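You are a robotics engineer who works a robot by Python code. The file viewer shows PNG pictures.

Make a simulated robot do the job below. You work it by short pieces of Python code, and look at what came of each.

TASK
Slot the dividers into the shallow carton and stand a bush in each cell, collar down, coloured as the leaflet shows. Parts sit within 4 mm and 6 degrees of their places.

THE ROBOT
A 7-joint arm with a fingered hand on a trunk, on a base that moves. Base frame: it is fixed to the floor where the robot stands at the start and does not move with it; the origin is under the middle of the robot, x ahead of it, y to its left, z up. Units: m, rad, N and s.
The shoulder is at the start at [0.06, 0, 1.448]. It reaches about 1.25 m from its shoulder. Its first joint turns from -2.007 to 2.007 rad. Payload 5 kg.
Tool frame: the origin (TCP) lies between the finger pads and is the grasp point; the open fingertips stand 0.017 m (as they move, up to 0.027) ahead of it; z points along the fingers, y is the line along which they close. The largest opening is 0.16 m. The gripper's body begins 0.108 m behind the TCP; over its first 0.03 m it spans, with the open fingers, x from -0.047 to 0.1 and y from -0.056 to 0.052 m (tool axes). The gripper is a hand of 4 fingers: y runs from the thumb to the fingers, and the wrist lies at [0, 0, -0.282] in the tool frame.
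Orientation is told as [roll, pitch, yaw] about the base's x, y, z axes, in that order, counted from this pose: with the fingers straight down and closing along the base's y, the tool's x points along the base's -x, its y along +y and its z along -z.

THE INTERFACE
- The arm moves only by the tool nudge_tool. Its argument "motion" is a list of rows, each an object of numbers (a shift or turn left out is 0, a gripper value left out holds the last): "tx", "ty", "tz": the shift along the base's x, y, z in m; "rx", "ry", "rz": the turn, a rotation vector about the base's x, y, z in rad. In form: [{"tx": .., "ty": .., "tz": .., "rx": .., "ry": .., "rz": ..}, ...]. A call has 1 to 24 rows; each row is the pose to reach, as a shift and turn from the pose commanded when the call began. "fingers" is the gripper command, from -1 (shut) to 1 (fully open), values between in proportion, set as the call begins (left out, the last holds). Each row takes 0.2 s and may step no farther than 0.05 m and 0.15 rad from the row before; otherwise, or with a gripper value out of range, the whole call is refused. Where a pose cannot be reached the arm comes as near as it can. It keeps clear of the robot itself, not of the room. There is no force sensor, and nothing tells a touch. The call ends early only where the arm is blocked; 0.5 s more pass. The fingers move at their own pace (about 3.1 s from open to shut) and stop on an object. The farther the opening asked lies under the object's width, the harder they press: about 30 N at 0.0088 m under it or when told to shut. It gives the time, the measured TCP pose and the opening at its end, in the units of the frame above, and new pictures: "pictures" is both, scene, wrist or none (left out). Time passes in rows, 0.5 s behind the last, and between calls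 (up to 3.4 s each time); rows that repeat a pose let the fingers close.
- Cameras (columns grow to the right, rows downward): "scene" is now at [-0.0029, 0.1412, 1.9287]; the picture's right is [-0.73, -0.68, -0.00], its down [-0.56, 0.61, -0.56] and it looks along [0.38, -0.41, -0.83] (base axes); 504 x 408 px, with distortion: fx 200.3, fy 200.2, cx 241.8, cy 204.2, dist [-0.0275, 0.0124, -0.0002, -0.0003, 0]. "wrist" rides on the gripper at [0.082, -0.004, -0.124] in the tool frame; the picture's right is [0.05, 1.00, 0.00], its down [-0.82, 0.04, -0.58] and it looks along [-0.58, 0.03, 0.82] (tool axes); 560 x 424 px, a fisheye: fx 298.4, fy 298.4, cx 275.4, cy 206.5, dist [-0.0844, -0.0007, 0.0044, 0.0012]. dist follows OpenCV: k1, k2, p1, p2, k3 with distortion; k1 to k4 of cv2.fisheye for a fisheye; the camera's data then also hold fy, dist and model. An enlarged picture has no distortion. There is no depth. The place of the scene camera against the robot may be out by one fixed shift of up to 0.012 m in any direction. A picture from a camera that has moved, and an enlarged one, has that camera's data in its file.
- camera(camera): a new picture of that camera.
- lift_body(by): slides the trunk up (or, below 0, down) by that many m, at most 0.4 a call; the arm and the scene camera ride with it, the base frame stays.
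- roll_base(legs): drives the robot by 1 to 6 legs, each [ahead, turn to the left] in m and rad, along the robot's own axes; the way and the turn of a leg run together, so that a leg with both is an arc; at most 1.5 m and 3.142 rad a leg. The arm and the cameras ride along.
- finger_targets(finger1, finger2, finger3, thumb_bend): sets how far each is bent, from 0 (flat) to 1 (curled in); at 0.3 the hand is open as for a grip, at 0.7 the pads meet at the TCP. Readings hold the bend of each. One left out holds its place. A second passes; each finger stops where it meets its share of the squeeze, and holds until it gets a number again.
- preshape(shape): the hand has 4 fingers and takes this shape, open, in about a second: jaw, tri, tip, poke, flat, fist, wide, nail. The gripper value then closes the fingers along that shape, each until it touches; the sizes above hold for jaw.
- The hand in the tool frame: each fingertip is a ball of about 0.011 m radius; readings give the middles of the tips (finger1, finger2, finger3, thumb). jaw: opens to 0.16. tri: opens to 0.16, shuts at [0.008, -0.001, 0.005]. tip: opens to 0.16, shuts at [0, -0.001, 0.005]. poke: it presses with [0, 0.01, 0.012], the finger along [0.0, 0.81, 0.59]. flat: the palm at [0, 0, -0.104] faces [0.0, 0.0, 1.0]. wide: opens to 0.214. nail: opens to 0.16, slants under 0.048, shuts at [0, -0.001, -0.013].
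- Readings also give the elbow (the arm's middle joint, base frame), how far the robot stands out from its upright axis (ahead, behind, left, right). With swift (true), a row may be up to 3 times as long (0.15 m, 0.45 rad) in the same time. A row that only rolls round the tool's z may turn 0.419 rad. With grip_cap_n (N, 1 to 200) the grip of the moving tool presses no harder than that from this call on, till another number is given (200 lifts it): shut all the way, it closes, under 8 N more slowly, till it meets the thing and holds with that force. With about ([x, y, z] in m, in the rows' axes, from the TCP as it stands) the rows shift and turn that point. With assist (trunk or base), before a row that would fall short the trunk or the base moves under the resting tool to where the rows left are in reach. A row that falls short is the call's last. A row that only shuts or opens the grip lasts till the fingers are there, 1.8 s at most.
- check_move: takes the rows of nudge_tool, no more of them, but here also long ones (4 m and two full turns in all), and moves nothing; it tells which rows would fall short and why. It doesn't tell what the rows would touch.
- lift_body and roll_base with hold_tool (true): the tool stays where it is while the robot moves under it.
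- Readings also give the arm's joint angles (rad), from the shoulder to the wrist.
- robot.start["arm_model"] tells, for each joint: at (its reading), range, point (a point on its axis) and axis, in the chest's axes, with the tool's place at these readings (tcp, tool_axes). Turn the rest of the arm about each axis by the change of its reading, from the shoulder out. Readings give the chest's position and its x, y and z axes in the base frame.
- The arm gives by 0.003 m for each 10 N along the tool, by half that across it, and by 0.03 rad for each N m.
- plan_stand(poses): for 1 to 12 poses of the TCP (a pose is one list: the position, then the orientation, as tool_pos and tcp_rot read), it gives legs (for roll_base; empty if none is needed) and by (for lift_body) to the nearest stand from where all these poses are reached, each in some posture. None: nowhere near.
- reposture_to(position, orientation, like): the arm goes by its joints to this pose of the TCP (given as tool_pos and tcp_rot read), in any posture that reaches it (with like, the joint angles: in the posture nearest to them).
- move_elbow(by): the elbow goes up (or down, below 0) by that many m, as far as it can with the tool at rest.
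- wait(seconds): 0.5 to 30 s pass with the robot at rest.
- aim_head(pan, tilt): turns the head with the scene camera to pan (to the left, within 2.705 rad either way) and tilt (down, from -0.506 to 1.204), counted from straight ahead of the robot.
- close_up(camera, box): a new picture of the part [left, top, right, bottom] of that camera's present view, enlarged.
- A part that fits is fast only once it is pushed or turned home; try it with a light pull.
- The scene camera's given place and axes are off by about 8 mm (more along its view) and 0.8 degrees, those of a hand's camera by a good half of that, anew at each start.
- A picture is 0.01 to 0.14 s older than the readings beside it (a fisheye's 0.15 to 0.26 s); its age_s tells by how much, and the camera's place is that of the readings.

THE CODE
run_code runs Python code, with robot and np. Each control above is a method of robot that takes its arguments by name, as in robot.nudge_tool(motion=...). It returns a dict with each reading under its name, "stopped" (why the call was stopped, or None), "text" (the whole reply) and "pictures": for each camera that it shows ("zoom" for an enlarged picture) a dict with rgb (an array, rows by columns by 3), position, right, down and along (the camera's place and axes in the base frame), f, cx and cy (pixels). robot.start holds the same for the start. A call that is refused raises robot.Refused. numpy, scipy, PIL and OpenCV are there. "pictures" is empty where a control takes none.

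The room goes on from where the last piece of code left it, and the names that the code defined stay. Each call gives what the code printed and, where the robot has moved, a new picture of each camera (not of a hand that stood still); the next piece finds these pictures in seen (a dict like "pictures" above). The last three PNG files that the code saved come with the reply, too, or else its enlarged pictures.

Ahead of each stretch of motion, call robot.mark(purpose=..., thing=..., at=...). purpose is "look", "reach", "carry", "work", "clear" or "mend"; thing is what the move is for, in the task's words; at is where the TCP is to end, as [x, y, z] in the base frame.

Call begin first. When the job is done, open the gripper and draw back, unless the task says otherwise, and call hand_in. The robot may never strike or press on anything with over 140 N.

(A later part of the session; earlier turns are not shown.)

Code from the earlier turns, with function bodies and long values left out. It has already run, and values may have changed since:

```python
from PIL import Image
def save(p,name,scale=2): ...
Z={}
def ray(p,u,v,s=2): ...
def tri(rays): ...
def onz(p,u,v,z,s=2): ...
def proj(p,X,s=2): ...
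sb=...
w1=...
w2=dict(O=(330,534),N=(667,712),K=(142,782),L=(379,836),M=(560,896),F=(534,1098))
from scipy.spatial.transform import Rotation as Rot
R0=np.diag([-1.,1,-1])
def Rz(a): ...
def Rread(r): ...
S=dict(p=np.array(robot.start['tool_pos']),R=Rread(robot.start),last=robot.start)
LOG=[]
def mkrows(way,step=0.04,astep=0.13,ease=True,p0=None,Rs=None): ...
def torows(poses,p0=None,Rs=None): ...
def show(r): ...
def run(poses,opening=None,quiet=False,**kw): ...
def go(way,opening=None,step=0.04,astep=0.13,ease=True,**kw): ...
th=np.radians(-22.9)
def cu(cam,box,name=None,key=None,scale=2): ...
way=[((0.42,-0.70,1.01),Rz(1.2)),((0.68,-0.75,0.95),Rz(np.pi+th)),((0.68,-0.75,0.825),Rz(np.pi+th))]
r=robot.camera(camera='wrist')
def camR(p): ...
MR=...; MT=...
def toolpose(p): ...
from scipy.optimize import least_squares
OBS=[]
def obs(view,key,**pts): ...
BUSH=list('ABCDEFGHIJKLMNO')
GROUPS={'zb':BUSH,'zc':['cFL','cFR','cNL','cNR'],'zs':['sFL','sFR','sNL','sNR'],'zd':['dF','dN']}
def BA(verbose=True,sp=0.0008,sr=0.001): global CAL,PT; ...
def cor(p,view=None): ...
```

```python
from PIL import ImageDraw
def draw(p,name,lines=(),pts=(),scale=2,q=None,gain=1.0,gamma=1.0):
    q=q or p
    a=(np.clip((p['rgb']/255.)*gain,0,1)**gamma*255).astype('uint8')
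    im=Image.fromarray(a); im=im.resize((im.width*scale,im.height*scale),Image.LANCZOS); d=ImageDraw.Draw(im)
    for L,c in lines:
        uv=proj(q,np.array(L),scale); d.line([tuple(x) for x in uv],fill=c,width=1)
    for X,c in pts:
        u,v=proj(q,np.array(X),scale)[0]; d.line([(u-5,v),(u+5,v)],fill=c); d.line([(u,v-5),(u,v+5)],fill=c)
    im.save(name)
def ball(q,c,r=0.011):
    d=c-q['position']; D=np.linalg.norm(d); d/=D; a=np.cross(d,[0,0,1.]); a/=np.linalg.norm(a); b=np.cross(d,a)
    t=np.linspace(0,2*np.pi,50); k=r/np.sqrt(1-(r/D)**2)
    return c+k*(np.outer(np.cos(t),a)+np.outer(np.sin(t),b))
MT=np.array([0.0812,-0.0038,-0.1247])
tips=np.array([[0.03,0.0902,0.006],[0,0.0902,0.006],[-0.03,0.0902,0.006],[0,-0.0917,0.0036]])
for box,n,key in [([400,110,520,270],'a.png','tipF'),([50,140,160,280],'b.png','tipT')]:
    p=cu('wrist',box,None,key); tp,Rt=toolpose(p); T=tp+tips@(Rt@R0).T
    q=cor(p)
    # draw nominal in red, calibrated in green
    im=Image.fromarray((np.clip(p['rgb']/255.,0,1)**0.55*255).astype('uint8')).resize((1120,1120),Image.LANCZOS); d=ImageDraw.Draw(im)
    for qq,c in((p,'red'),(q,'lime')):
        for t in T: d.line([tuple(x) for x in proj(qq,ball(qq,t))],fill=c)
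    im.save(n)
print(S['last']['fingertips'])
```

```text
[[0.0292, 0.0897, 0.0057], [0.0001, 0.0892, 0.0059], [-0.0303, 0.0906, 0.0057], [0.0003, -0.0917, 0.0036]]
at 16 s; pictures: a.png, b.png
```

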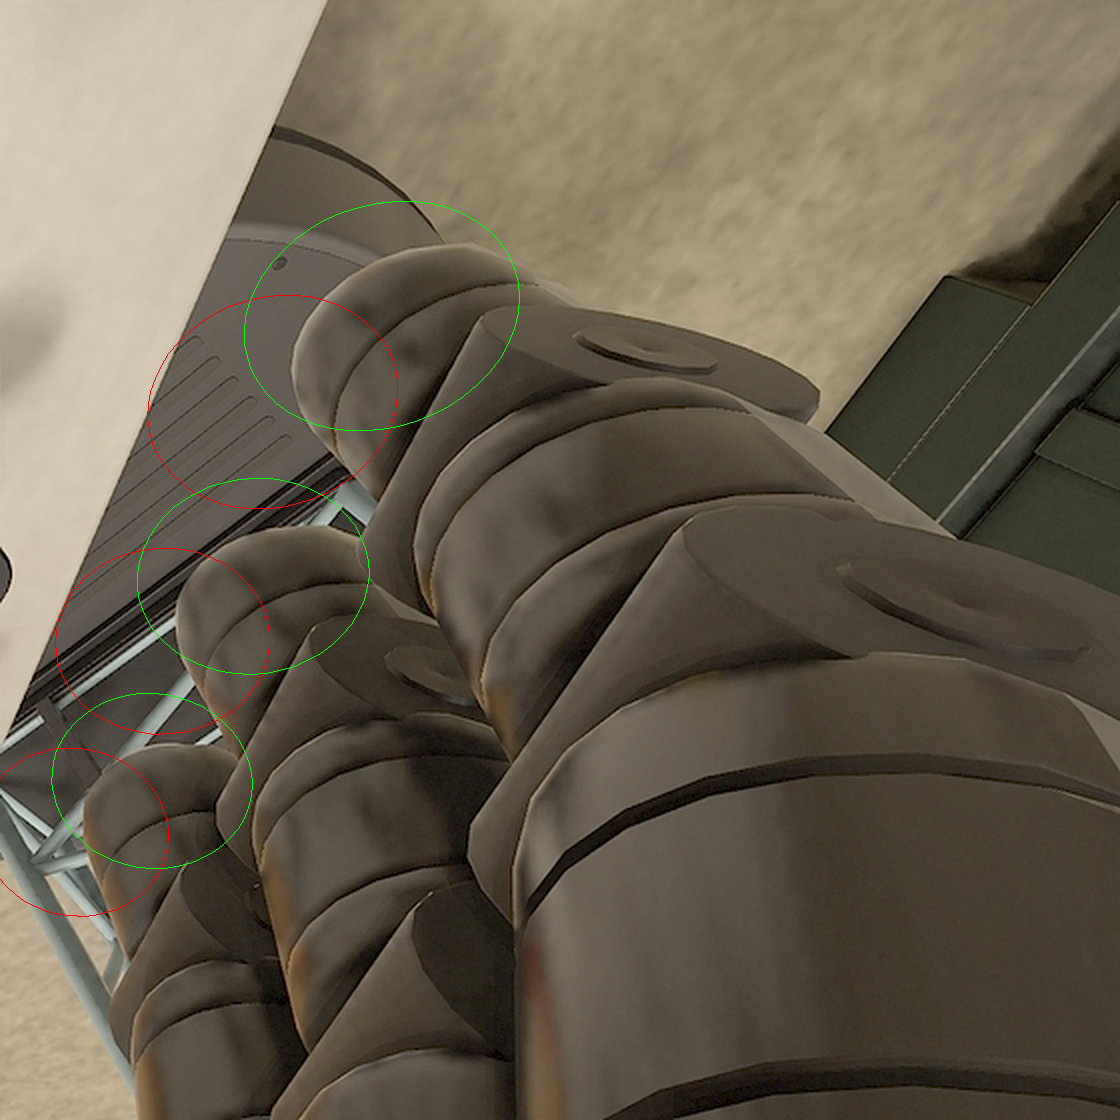

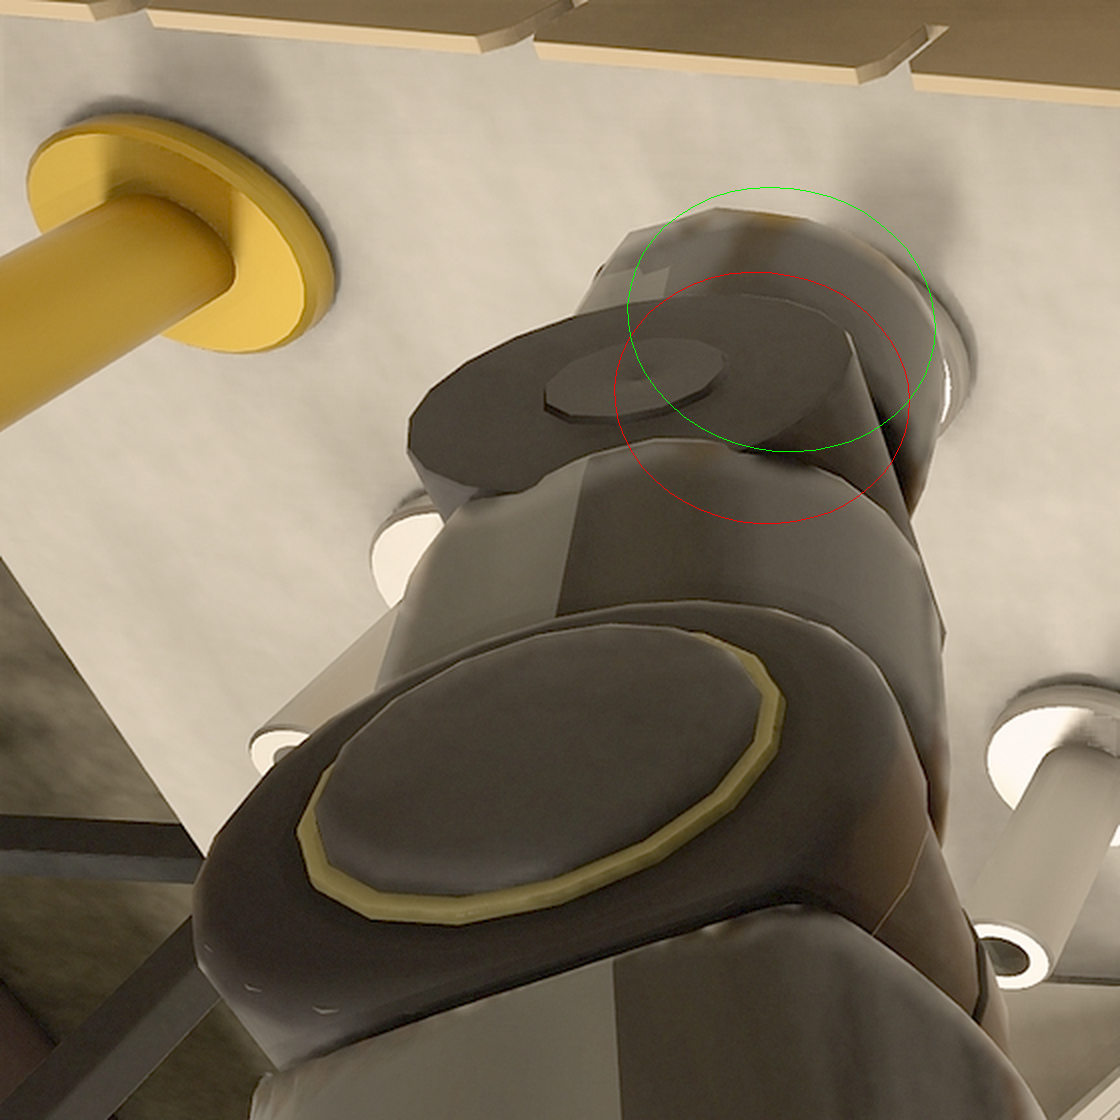

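```python
cD=(PT['dF']+PT['dN'])/2; dd=PT['dF']-PT['dN']; thD=np.arctan2(dd[1],dd[0]); print(cD,np.degrees(thD))
r=go([((cD[0],cD[1],0.935),Rz(np.pi+thD))],opening=0.032,astep=0.13,pictures='wrist')
print(r['fingertips'],r['bend'])
def pp(p):
    a,b=toolpose(p); print('cam-derived',a,Rot.from_matrix(b).as_euler('xyz'),'err mm',(a-S['p'])*1000,'mrad',Rot.from_matrix(b@S['R'].T).as_rotvec()*1000); return a,b
pp(r['pictures']['wrist'])
Z['wC']=robot.camera(camera='wrist')['pictures']['wrist']; pp(Z['wC'])
save(Z['wC'],'a.png')
cu('scene',[255,125,345,198],'b.png','s3h')
```

```text
[ 0.6716 -0.7586  0.851 ] -23.764213335806364
t 19.0 pos [0.6712, -0.7576, 0.9343] rot [0.0, -0.001, 2.726] open 0.0302 stopped None
  err mm [-0.441   0.9775 -0.7   ] mrad [ 0.4034  0.915  -0.8289] q [-0.075, 1.281, 0.216, 1.213, -0.337, 0.682, 1.388] chest [0.081, -0.1258, 1.4465]
[[0.0305, 0.0231, 0.0051], [-0.0004, 0.0233, 0.0068], [-0.03, 0.023, 0.0056], [-0.0001, -0.0258, 0.0032]] [0.64, 0.64, 0.64, 0.62]
cam-derived [ 0.6709 -0.7566  0.9345] [ 0.0031 -0.0012  2.7253] err mm [-0.7396  1.9497 -0.4864] mrad [-2.3143  2.3829 -1.5397]
cam-derived [ 0.6709 -0.7566  0.9345] [ 0.0031 -0.0012  2.7253] err mm [-0.7396  1.9497 -0.4864] mrad [-2.3143  2.3829 -1.5397]
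at 19 s; pictures: scene, wrist, a.png, b.png
```

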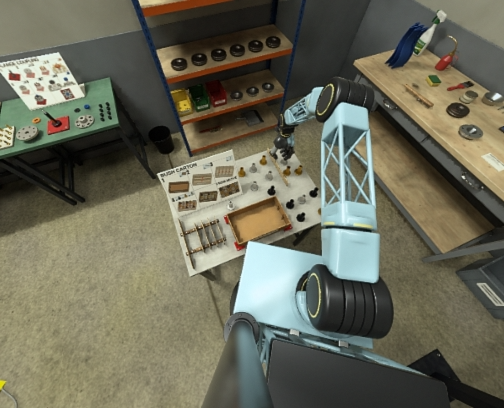

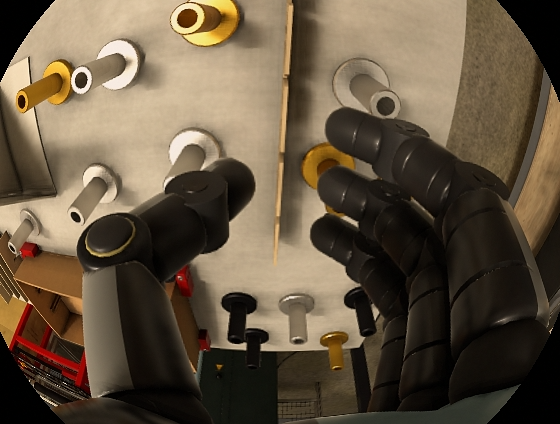

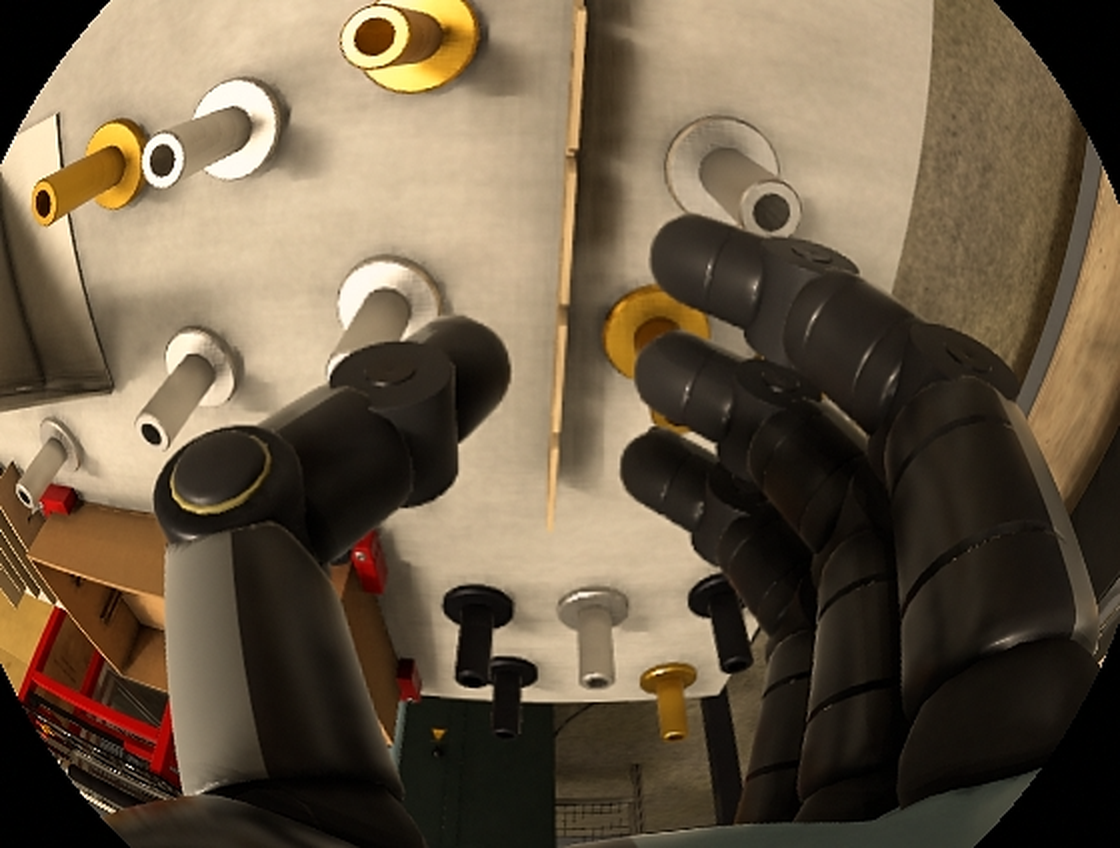

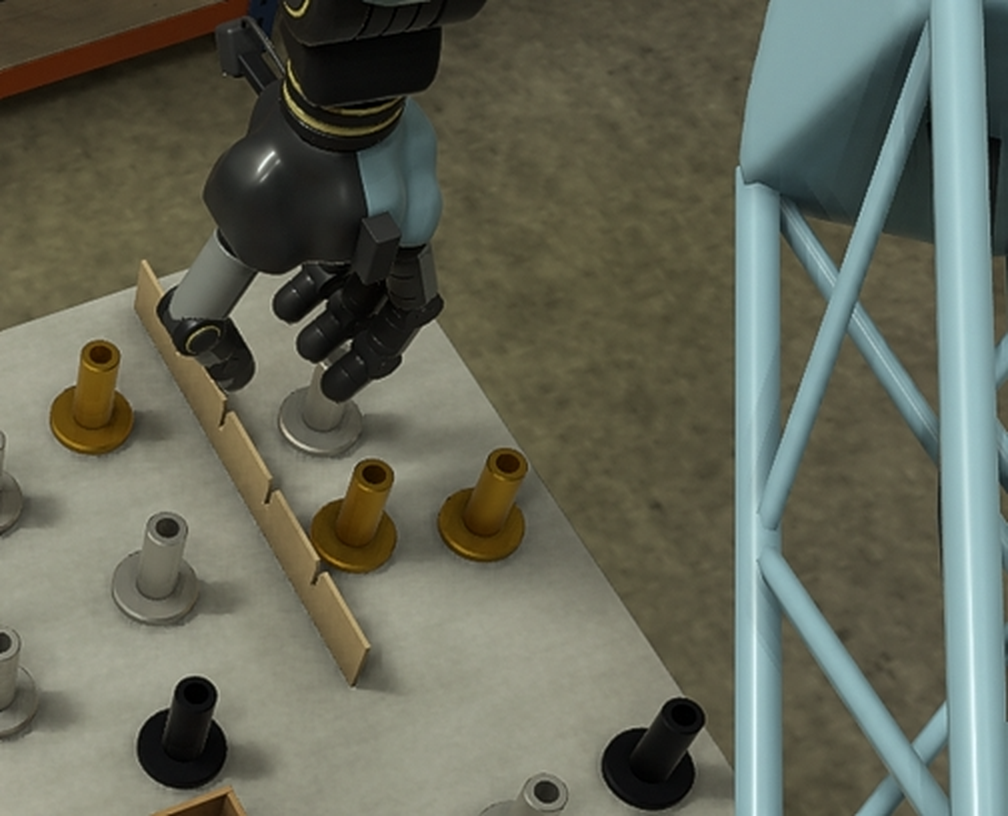

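```python
cu('wrist',[205,215,385,385],'a.png','wC1')
cu('wrist',[210,0,420,200],'b.png','wC2')
cu('wrist',[10,0,220,260],'c.png','wC3')
```

```text
at 19 s; pictures: a.png, b.png, c.png
```

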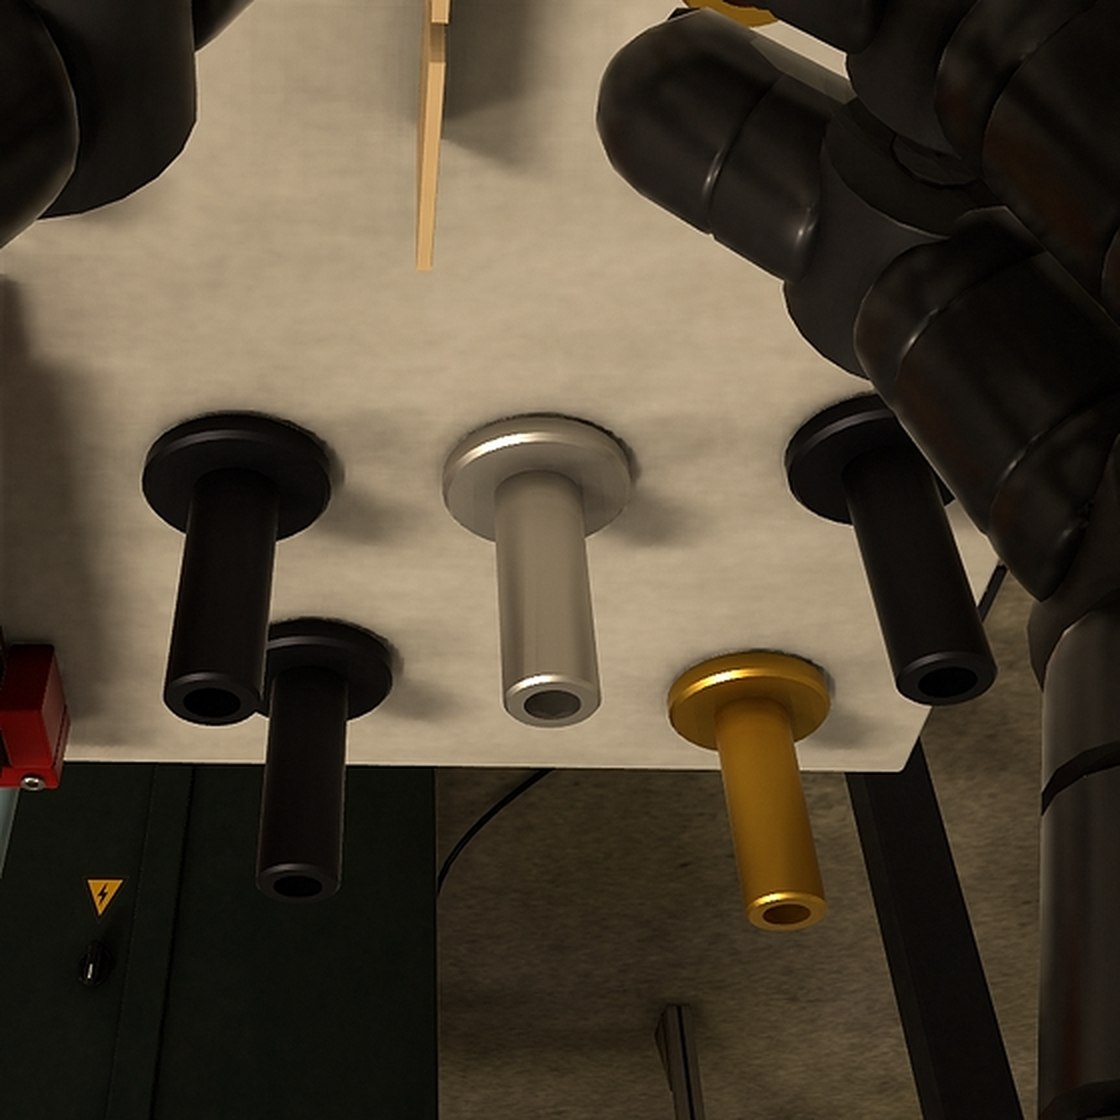

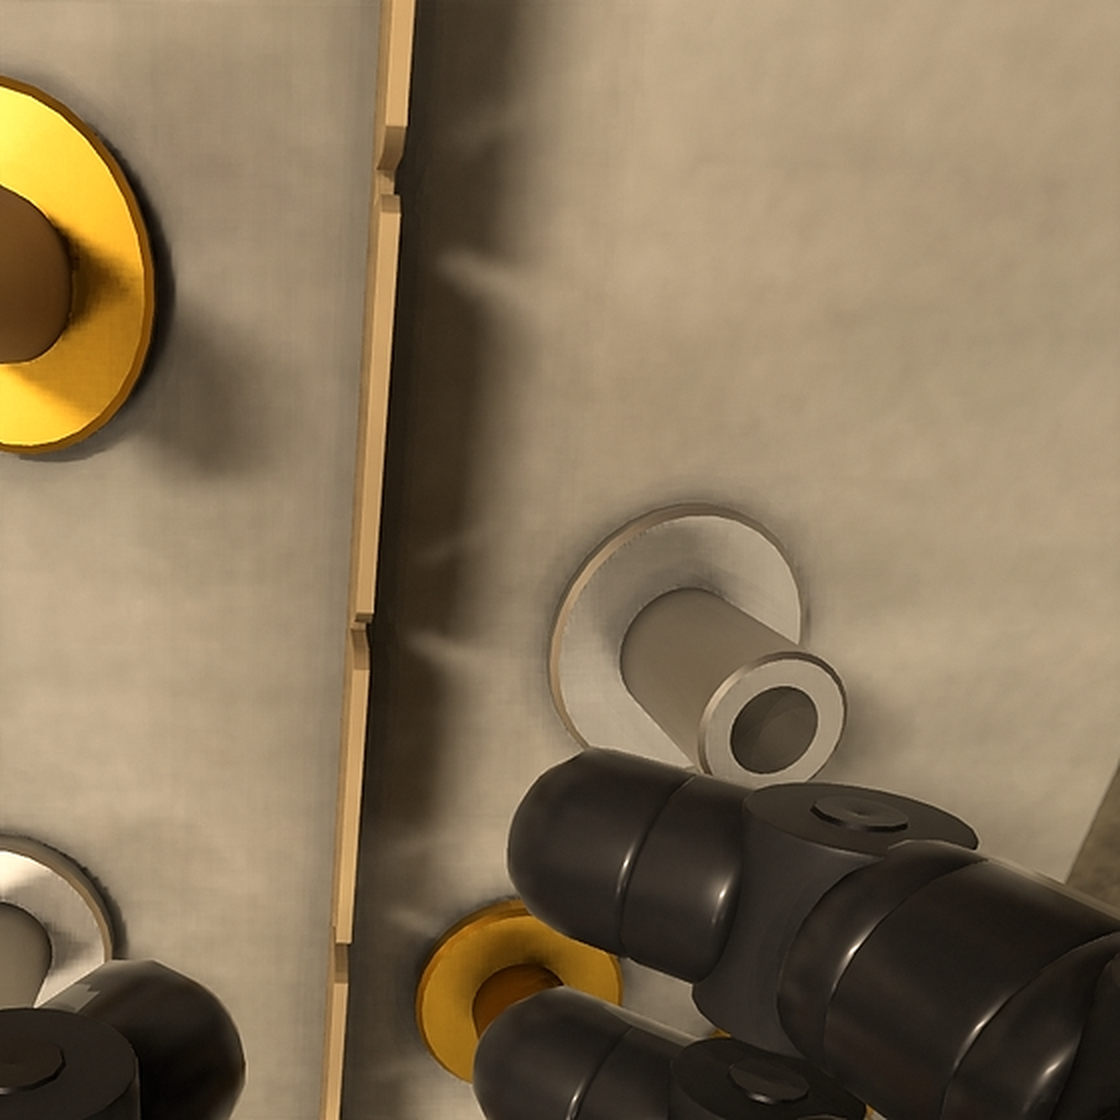

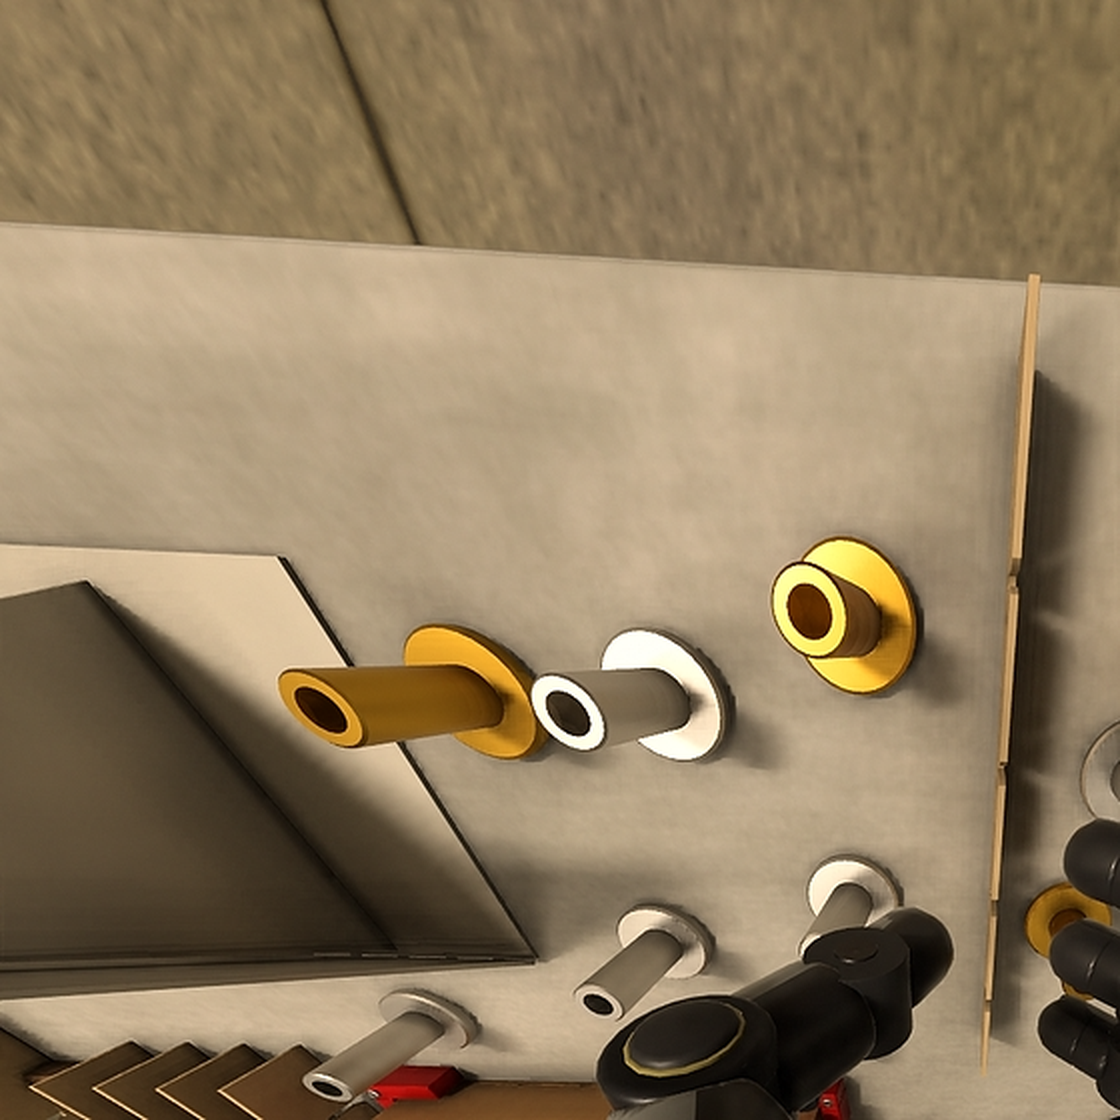

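```python
obs('W3','wC1',M=(212,702),L=(552,704),K=(947,683),N=(298,885),O=(787,913),sNR=(33,783),dN=(424,270))
obs('W3','wC2',G=(774,730))
obs('W3','wC3',A=(321,709),B=(568,712),C=(810,610),E=(598,1004),J=(326,1086),dF=(1035,275))
MT=np.array([0.0817,-0.0039,-0.1244])
def fuse(p,r=None,w=0.6):
    """tool pose from reading and camera data"""
    r=r or p['read']; a,b=toolpose(p); pr=np.array(r['tool_pos']); Rr=Rread(r)
    dv=Rot.from_matrix(Rr@b.T).as_rotvec()
    return w*pr+(1-w)*a, Rot.from_rotvec(dv*w).as_matrix()@b
VP={'W1':fuse(Z['w1'],robot.start),'W2':fuse(Z['wB1'],LOG[2],0.45),'W3':fuse(Z['wC1'])}
SIL=[]  # (pickey, tip centre (tool), is thumb, [(u,v)])
SIL+=[('tipF',(0.03,0.0902,0.006),0,[(293,375),(310,320),(350,280),(400,252)]),('tipF',(0,0.0902,0.006),0,[(176,615),(190,575),(230,540)]),('tipF',(-0.03,0.0902,0.006),0,[(84,820),(100,780),(130,755)]),
      ('tipT',(0,-0.0917,0.0036),1,[(810,218),(880,255),(925,300)]),
      ('wC2',(0.03,0.0231,0.0058),0,[(507,845),(515,808),(545,772),(522,890)]),('wC2',(0,0.0231,0.0058),0,[(473,1085),(482,1045),(510,1012)]),('wC1',(-0.03,0.0231,0.0058),0,[(597,105),(608,67),(640,35),(615,160)]),
      ('wC2',(0,-0.0258,0.0034),1,[(245,1065),(235,1025),(205,988)])]
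def BA(verbose=True,sp=0.0006,sr=0.001):
    global CAL,PT
    views=sorted({o[0] for o in OBS}); names=sorted({o[2] for o in OBS})
    names=[n for n in names if len({o[0] for o in OBS if o[2]==n})>=2 or any(n in g for g in GROUPS.values())]
    O=[o for o in OBS if o[2] in names]
    X0=[]
    for n in names:
        rs=[ray(Z[o[1]],o[3],o[4]) for o in O if o[2]==n]
        if n in PT: X0.append(PT[n])
        elif len({o[0] for o in O if o[2]==n})>=2: X0.append(tri(rs)[0])
        else: X0.append(rs[0][0]+rs[0][1]*(0.84-rs[0][0][2])/rs[0][1][2])
    vi=np.array([views.index(o[0]) for o in O]); ni=np.array([names.index(o[2]) for o in O])
    vp={o[0]:Z[o[1]] for o in O}
    P0=np.array([VP[v][0]+VP[v][1]@R0@MT if v in VP else vp[v]['position'] for v in views]); RR=np.array([VP[v][1]@R0@MR if v in VP else camR(vp[v]) for v in views])
    isw=np.array([v[0]=='W' for v in views])
    D=np.array([camR(Z[o[1]]).T@ray(Z[o[1]],o[3],o[4])[1] for o in O])
    sig=np.array([max(0.8/Z[o[1]]['f']*(0.7 if o[0][0]=='W' else 1),0.0004) for o in O])
    SD=np.array([camR(Z[k]).T@ray(Z[k],u,v)[1] for k,c,t,L in SIL for u,v in L]); SC=np.array([c for k,c,t,L in SIL for _ in L]); ST=np.array([t for k,c,t,L in SIL for _ in L])
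    nv=len(views)
    def un(x): return x[:6],x[6:12],x[14:14+6*nv].reshape(nv,6),x[14+6*nv:].reshape(-1,3)
    def f(x):
        mw,ms,dv,X=un(x)
        m=np.where(isw[:,None],mw,ms)+dv
        P=P0+np.einsum('vij,vj->vi',RR,m[:,:3]); Rc=RR@Rot.from_rotvec(m[:,3:]).as_matrix()
        c=np.einsum('oij,oi->oj',Rc[vi],X[ni]-P[vi]); c/=np.linalg.norm(c,axis=1)[:,None]
        e=(np.cross(c,D)/sig[:,None]); e=e/np.sqrt(np.sqrt(1+(e**2).sum(1)/9))[:,None]
        o=MT+MR@mw[:3]; d=SD@(MR@Rot.from_rotvec(mw[3:]).as_matrix()).T
        es=(np.linalg.norm(np.cross(SC-o,d),axis=1)-0.011-x[12:14][ST])/0.0012
        res=[e.ravel(),es,x[12:14]/0.0015,mw[:3]/0.004,mw[3:]/0.008,ms[:3]/0.012,ms[3:]/0.014]
        res+=[(dv[:,:3]/np.where(isw,sp,0.004)[:,None]).ravel(),(dv[:,3:]/np.where(isw,sr,0.002)[:,None]).ravel()]
        for g in GROUPS.values():
            idx=[names.index(n) for n in g if n in names]
            if idx: res.append((X[idx,2]-X[idx,2].mean())/0.0001)
        return np.concatenate(res)
    x0=np.concatenate([np.zeros(14+6*nv),np.array(X0).ravel()])
    s=least_squares(f,x0,x_scale=0.001)
    mw,ms,dv,X=un(s.x); cov=np.linalg.inv(s.jac.T@s.jac); sd=np.sqrt(np.diag(cov))
    CAL=dict(W=mw,S=ms,dv=dict(zip(views,dv))); PT=dict(zip(names,X))
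    if verbose:
        print('wrist',mw*1000,'+-',sd[:6]*1000,'radii',11+s.x[12:14]*1000); print('scene',ms*1000)
        for v,d in zip(views,dv): print(v,d*1000)
        e=np.linalg.norm(s.fun[:3*len(O)].reshape(-1,3),axis=1); print('rms',np.sqrt((e**2).mean()),[(o[:3],round(float(a),1)) for o,a in zip(O,e) if a>2.5])
        print('sil mm',np.round(s.fun[3*len(O):3*len(O)+len(SD)]*1.2,1))
        if verbose>1:
            for n,x,d in zip(names,X,sd[14+6*nv:].reshape(-1,3)): print(n,x,d*1000)
def cor(p,view=None,tool=None):
    """picture with corrected camera pose; tool=(pos,R) overrides; tool='T' gives the tool frame"""
    if isinstance(p,str):
        if view is None: view=next((o[0] for o in OBS if o[1]==p),None)
        p=Z[p]
    isw=p['position'][2]<1.6
    m=CAL['W' if isw else 'S']+(CAL['dv'][view] if (view in CAL['dv'] and tool is None) else 0)
    if isw:
        if isinstance(tool,str): P,Rc=MT,MR
        else:
            tp,Rt=tool if tool is not None else VP[view] if view in VP else fuse(p)
            P,Rc=tp+Rt@R0@MT,Rt@R0@MR
    else: P,Rc=p['position'],camR(p)
    q=dict(p); q['position']=P+Rc@m[:3]; Rn=Rc@Rot.from_rotvec(m[3:]).as_matrix()
    q['right'],q['down'],q['along']=Rn.T; return q
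BA(2)
for a,b in [('cFL','cFR'),('cNL','cNR'),('cFL','cNL'),('cFR','cNR'),('dF','dN')]:
    d=PT[a]-PT[b]; print(a,b,np.linalg.norm(d),np.degrees(np.arctan2(d[1],d[0])))
```

```text
wrist [ -6.5339   1.4472   9.671  -11.0045  -2.3626   3.0664] +- [0.7948 0.5076 1.0276 0.8821 1.754  2.2948] radii [ 9.0215 11.0238]
scene [  4.4638 -12.8759 -11.9447   1.5292  -1.4845  11.3178]
S1 [-0.0281 -1.7637 -0.8845 -0.7303  0.2401  0.1769]
S2 [ 0.5238  0.3335 -0.4427  0.7613 -0.2703  0.0541]
W1 [-0.311  -0.1411  0.0775  0.0919 -0.8257  0.7186]
W2 [ 0.0855  0.3683  0.2788  0.0966  0.8099 -0.9717]
W3 [ 0.1296  0.0354 -0.1176 -0.5022  0.0432  0.4364]
rms 0.7224097912977465 [(('W1', 'w2', 'F'), 2.6)]
sil mm [ 0.1 -0.1  0.   0.8  0.2  0.1  0.3  0.3 -0.4 -0.4  1.2  0.8  1.1 -0.1  0.   0.2 -0.3  0.3 -0.9 -1.1  0.1 -0.5 -0.9  0.9 -1.  -1.3 -0.8]
A [ 0.8106 -0.5598  0.8675] [1.1065 1.2263 0.9981]
B [ 0.7792 -0.6379  0.8675] [0.9823 1.1046 0.9981]
C [ 0.7723 -0.7315  0.8675] [0.9677 1.0522 0.9984]
D [ 0.662  -0.6658  0.8675] [0.963  0.8924 0.9985]
E [ 0.6781 -0.542   0.8675] [0.8939 0.9457 0.9979]
F [ 0.5774 -0.5939  0.8675] [0.6368 0.6462 0.9981]
G [ 0.6693 -0.8298  0.8675] [0.842  0.8609 0.9967]
H [ 0.6007 -0.7779  0.8675] [0.8914 0.7796 0.9985]
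I [ 0.5495 -0.8385  0.8675] [0.919  0.7688 0.9985]
J [ 0.6883 -0.3408  0.8675] [1.1842 1.1951 0.9986]
K [ 0.3772 -0.7712  0.8675] [0.6126 0.5439 0.9955]
L [ 0.402  -0.6799  0.8675] [0.5019 0.4751 0.9959]
M [ 0.4332 -0.6036  0.8675] [0.498  0.4876 0.9961]
N [ 0.334  -0.582   0.8675] [0.5435 0.5654 0.9971]
O [ 0.265  -0.7065  0.8675] [0.634  0.6662 0.9976]
cFL [ 0.6473 -0.2681  0.8775] [1.2768 1.2514 1.0466]
cFR [ 0.5242 -0.5575  0.8775] [0.6229 0.6134 1.0436]
cNL [ 0.472  -0.1941  0.8775] [1.3285 1.2998 1.0471]
cNR [ 0.3492 -0.4837  0.8775] [0.7128 0.8022 1.0466]
dF [ 0.8127 -0.8196  0.8452] [1.1538 1.205  1.0245]
dN [ 0.5334 -0.6974  0.8452] [0.5571 0.5376 1.0153]
sFL [ 0.6592 -0.2636  0.825 ] [1.305  1.2687 1.0652]
sFR [ 0.529  -0.5697  0.825 ] [0.6273 0.6155 1.0665]
sNL [ 0.4677 -0.1822  0.825 ] [1.3965 1.3336 1.0679]
sNR [ 0.3376 -0.4882  0.825 ] [0.669  0.6947 1.0624]
cFL cFR 0.3145151909616874 66.94826194675248
cNL cNR 0.31463735877700744 67.01785094482247
cFL cNL 0.19030586809813077 -22.895139103876005
cFR cNR 0.18992409827862972 -22.858038928616182
dF dN 0.3048617705111513 -23.6293417655458
at 19 s; pictures: none, as the robot has not moved
```

```python
def onplane(q,u,v,n,c,s=2):
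    o,d=ray(q,u,v,s); n=np.array(n,float); return o+d*(c-o@n)/(d@n)
qT=cor(Z['wC'],tool='T'); q2=cor(Z['wC2'],tool='T')
for x in (0.041,0.043):
    print('f1 DIP',onplane(q2,860,808,[1,0,0],x),'disc edges',onplane(q2,743,808,[1,0,0],x-0.001),onplane(q2,977,838,[1,0,0],x-0.001),'PIP',onplane(qT,958,348,[1,0,0],x+0.001),onplane(qT,1018,385,[1,0,0],x))
for x in (0.013,0.016):
    print('th DIP',onplane(qT,390,370,[1,0,0],x),onplane(qT,331,378,[1,0,0],x),'PIP',onplane(qT,220,468,[1,0,0],x+0.002),onplane(qT,153,495,[1,0,0],x))
# triangulate with the scene view
qs=cor(Z['s3h'],view='S2'); qw=cor(Z['wC'],view='W3'); tp,Rt=VP['W3']
cD=(PT['dF']+PT['dN'])/2; dd=PT['dF']-PT['dN']; thD=np.arctan2(dd[1],dd[0]); eD=np.array([np.cos(thD),np.sin(thD),0]); nD=np.array([-eD[1],eD[0],0])
for k in 'CDGH': print(k,'along',(PT[k]-cD)@eD,'across',(PT[k]-cD)@nD)
print('table z',tri([ray(cor('bush'),471,232),ray(cor('w1'),379,682),ray(cor('s2b'),305,104)]),tri([ray(cor('w1'),624,360),ray(cor('s2b'),490,419),ray(cor('wB2'),171,603)]))
q=cor('wC2')
for uv in [(398,126),(391,196),(364,614),(361,668),(344,941),(340,982)]: print((onz(q,*uv,0.8452)-cD)@eD,(onz(q,*uv,0.8452)-cD)@nD)
print('thick',(onz(q,382,300,0.8452)-onz(q,398,301,0.8452))@nD,(onz(q,389,126,0.8452)-onz(q,407,126,0.8452))@nD)
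print('stem',np.linalg.norm(onz(cor('wB2'),587,600,0.8665)-onz(cor('wB2'),684,588,0.8665)),'collar',np.linalg.norm(onz(cor('wB2'),525,520,0.806)-onz(cor('wB2'),705,515,0.806)))
```

```text
f1 DIP [ 0.041   0.0446 -0.0115] disc edges [ 0.04    0.0338 -0.0101] [ 0.04    0.0546 -0.0157] PIP [ 0.042   0.0573 -0.0499] [ 0.041   0.0682 -0.0579]
f1 DIP [ 0.043   0.0413 -0.0178] disc edges [ 0.042   0.0312 -0.0163] [ 0.042   0.0508 -0.0215] PIP [ 0.044   0.0532 -0.0541] [ 0.043   0.0636 -0.0614]
th DIP [ 0.013  -0.0391 -0.0195] [ 0.013  -0.0508 -0.023 ] PIP [ 0.015  -0.062  -0.0539] [ 0.013  -0.0751 -0.0603]
th DIP [ 0.016  -0.0377 -0.0243] [ 0.016  -0.0488 -0.0276] PIP [ 0.018  -0.0593 -0.0571] [ 0.016  -0.0719 -0.0631]
C along 0.08013061894804621 across 0.06448624456960439
D along -0.04727569574412271 across 0.08050551407197042
G along 0.025122705370795615 across -0.06690233207281153
H along -0.058554888849358784 across -0.04677716119662515
table z (array([ 0.8114, -0.819 ,  0.8017]), [0.0010018441020981615, 0.0035052050701475726, 0.002785748522490043]) (array([ 0.5339, -0.698 ,  0.8028]), [0.0006467951084420973, 0.0010895623958808419, 0.0007879896992684181])
0.097692100454706 -0.00035644837459193656
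0.09027525238672238 8.3449472422808e-07
0.03549991903010835 9.498916230548483e-05
0.02674494207843454 2.367289844209022e-05
-0.02598632751150085 -2.953656591527368e-05
-0.035406775397582836 0.00026515150967094096
thick 0.0023991670445373285 0.0025023935076221556
stem 0.023115036007305953 collar 0.0508191524105099
at 19 s; pictures: none, as the robot has not moved
```

```python
def yT(R): return R@R0@np.array([0,1.,0])
def xT(R): return R@R0@np.array([1.,0,0])
RD=Rz(np.pi+thD)
off=np.array([-0.0005,0.0012,-0.0006])   # reached minus commanded, last stop
g1=cD+0.002*eD+0.0007*yT(RD); g1[2]=0.841
robot.mark(purpose='reach',thing='long divider standing among the bushes',at=g1.tolist())
r=go([(g1-off+[0,0,0.028],RD)],opening=0.015,step=0.03)
print(r['fingertips'])
p=cu('wrist',[190,60,400,270],None,'wD1'); pp(p); print(fuse(p)[0]-g1)
q=cor(p); top=[PT['dF'],PT['dN']]
draw(p,'a.png',q=q,lines=[(np.linspace(PT['dF']-0.04*eD,PT['dN'],5),'lime')],gamma=0.7)
cu('scene',[262,132,322,182],'b.png')
```

```text
t 20.3 pos [0.6754, -0.7603, 0.869] rot [0.0, -0.001, 2.724] open 0.0169 stopped None
  err mm [ 0.2866  0.8191 -0.6   ] mrad [ 0.4032  0.9151 -5.1828] q [-0.082, 1.407, 0.222, 1.1, -0.36, 0.67, 1.391] chest [0.0809, -0.1257, 1.4471]
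[[0.0299, 0.016, 0.0051], [0.0001, 0.0158, 0.0059], [-0.0297, 0.0162, 0.0048], [-0.0002, -0.0185, 0.0023]]
cam-derived [ 0.6762 -0.7606  0.8675] [ 0.0005 -0.0013  2.7232] err mm [ 1.0722  0.5545 -2.0902] mrad [ 0.0638  1.4124 -5.9367]
[ 0.0011 -0.0005  0.0274]
at 20 s; pictures: scene, wrist, a.png, b.png
```

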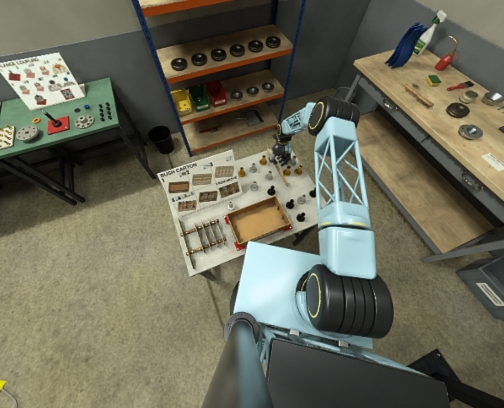

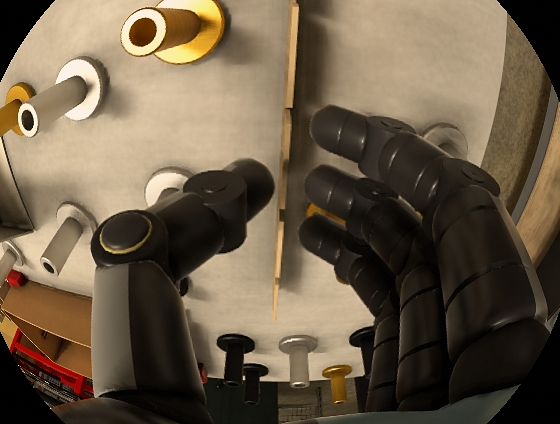

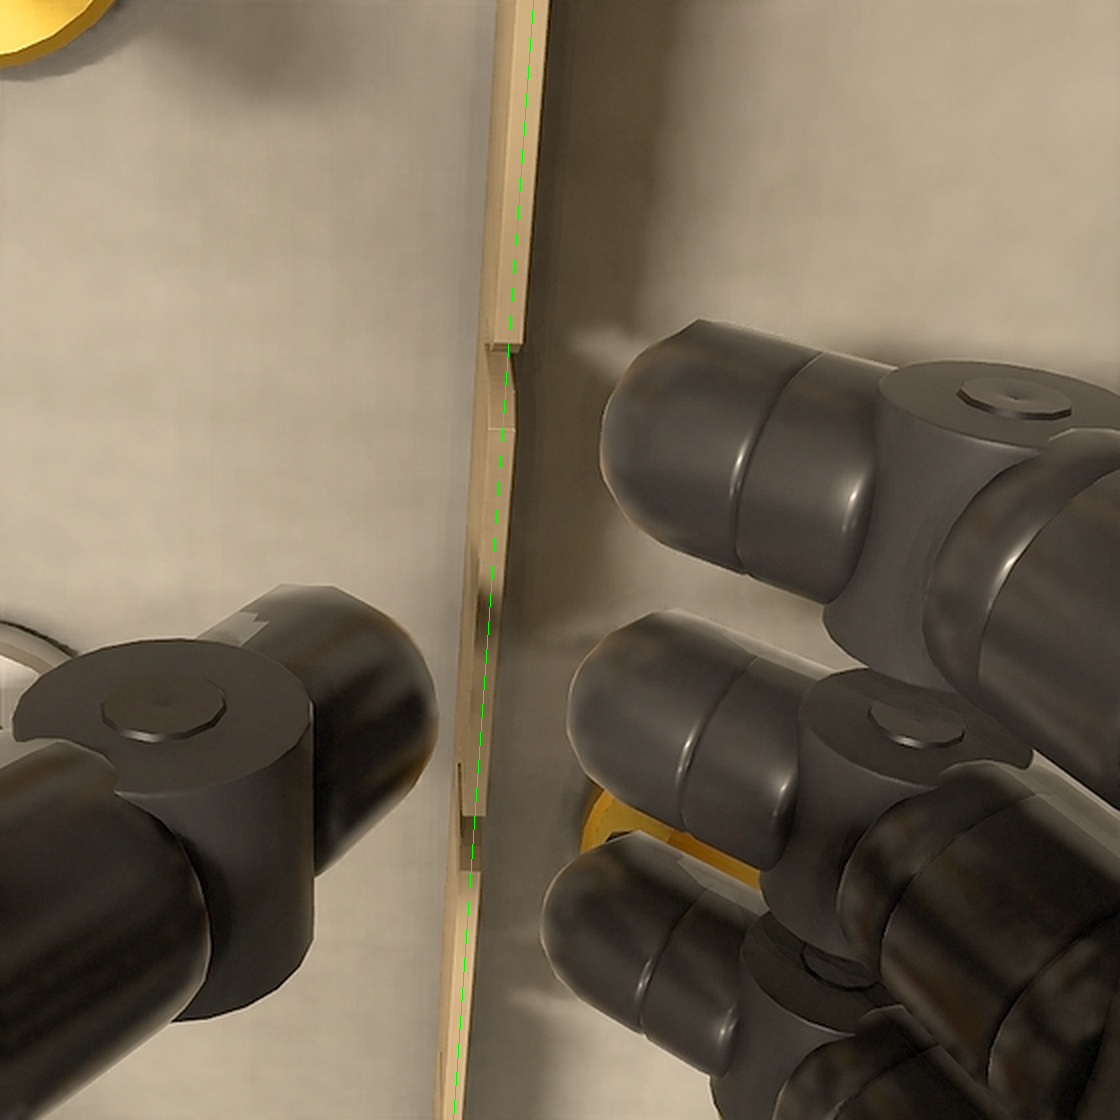

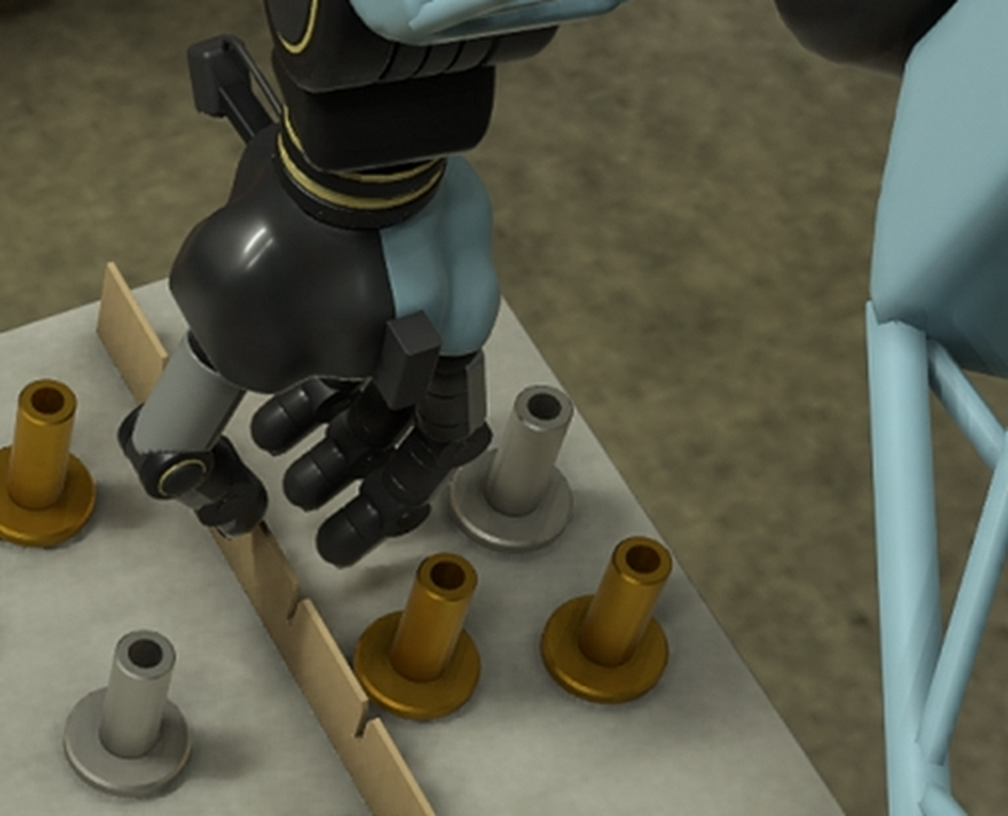

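```python
qT=cor(Z['wD1'],tool='T')
print('pads',onplane(qT,438,715,[0,0,1],0.003),onplane(qT,568,712,[0,0,1],0.0055),'div',onplane(qT,484,715,[0,0,1],0.0235))
g1b=g1-off-0.0008*yT(RD)+[0,0,0.0003]
r=go([(g1b,Rz(0.003)@RD)],step=0.015)
r=run([(S['p'],S['R'])]*1,opening=0.0)
print(r['fingertips'],r['bend'])
p=cu('wrist',[190,60,400,270],None,'wE1'); pp(p); print(fuse(p)[0]-g1)
q=cor(p)
draw(p,'a.png',q=q,lines=[(np.linspace(PT['dF']-0.08*eD,PT['dN'],5),'lime')],gamma=0.7)
cu('scene',[262,132,322,182],'b.png')
```

```text
pads [-0.0008 -0.0068  0.003 ] [-0.0013  0.0075  0.0055] div [-0.0133 -0.0004  0.0235]
t 21.2 pos [0.6756, -0.7603, 0.8429] rot [0.001, -0.002, 2.734] open 0.0157 stopped None
  err mm [0.1659 0.0862 1.    ] mrad [-0.1232  2.2327  1.8182] q [-0.087, 1.457, 0.216, 1.054, -0.358, 0.665, 1.377] chest [0.0808, -0.1258, 1.4471]
t 22.5 pos [0.6758, -0.7602, 0.8427] rot [0.003, -0.002, 2.734] open 0.0004 stopped None
  err mm [0.3659 0.1862 0.8   ] mrad [-1.9587  3.0271  1.8202] q [-0.089, 1.457, 0.216, 1.056, -0.36, 0.663, 1.377] chest [0.0809, -0.1258, 1.4471]
[[0.0301, 0.009, 0.0063], [-0.0005, 0.0087, 0.006], [-0.0297, 0.0087, 0.005], [-0.0008, -0.0121, 0.0042]] [0.71, 0.71, 0.7, 0.7]
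cam-derived [ 0.6766 -0.7593  0.8427] [ 0.0021 -0.0011  2.7326] err mm [1.1239 1.1201 0.8   ] mrad [-1.4347  1.8453  0.4205]
[0.0015 0.0001 0.0017]
at 23 s; pictures: scene, wrist, a.png, b.png
```

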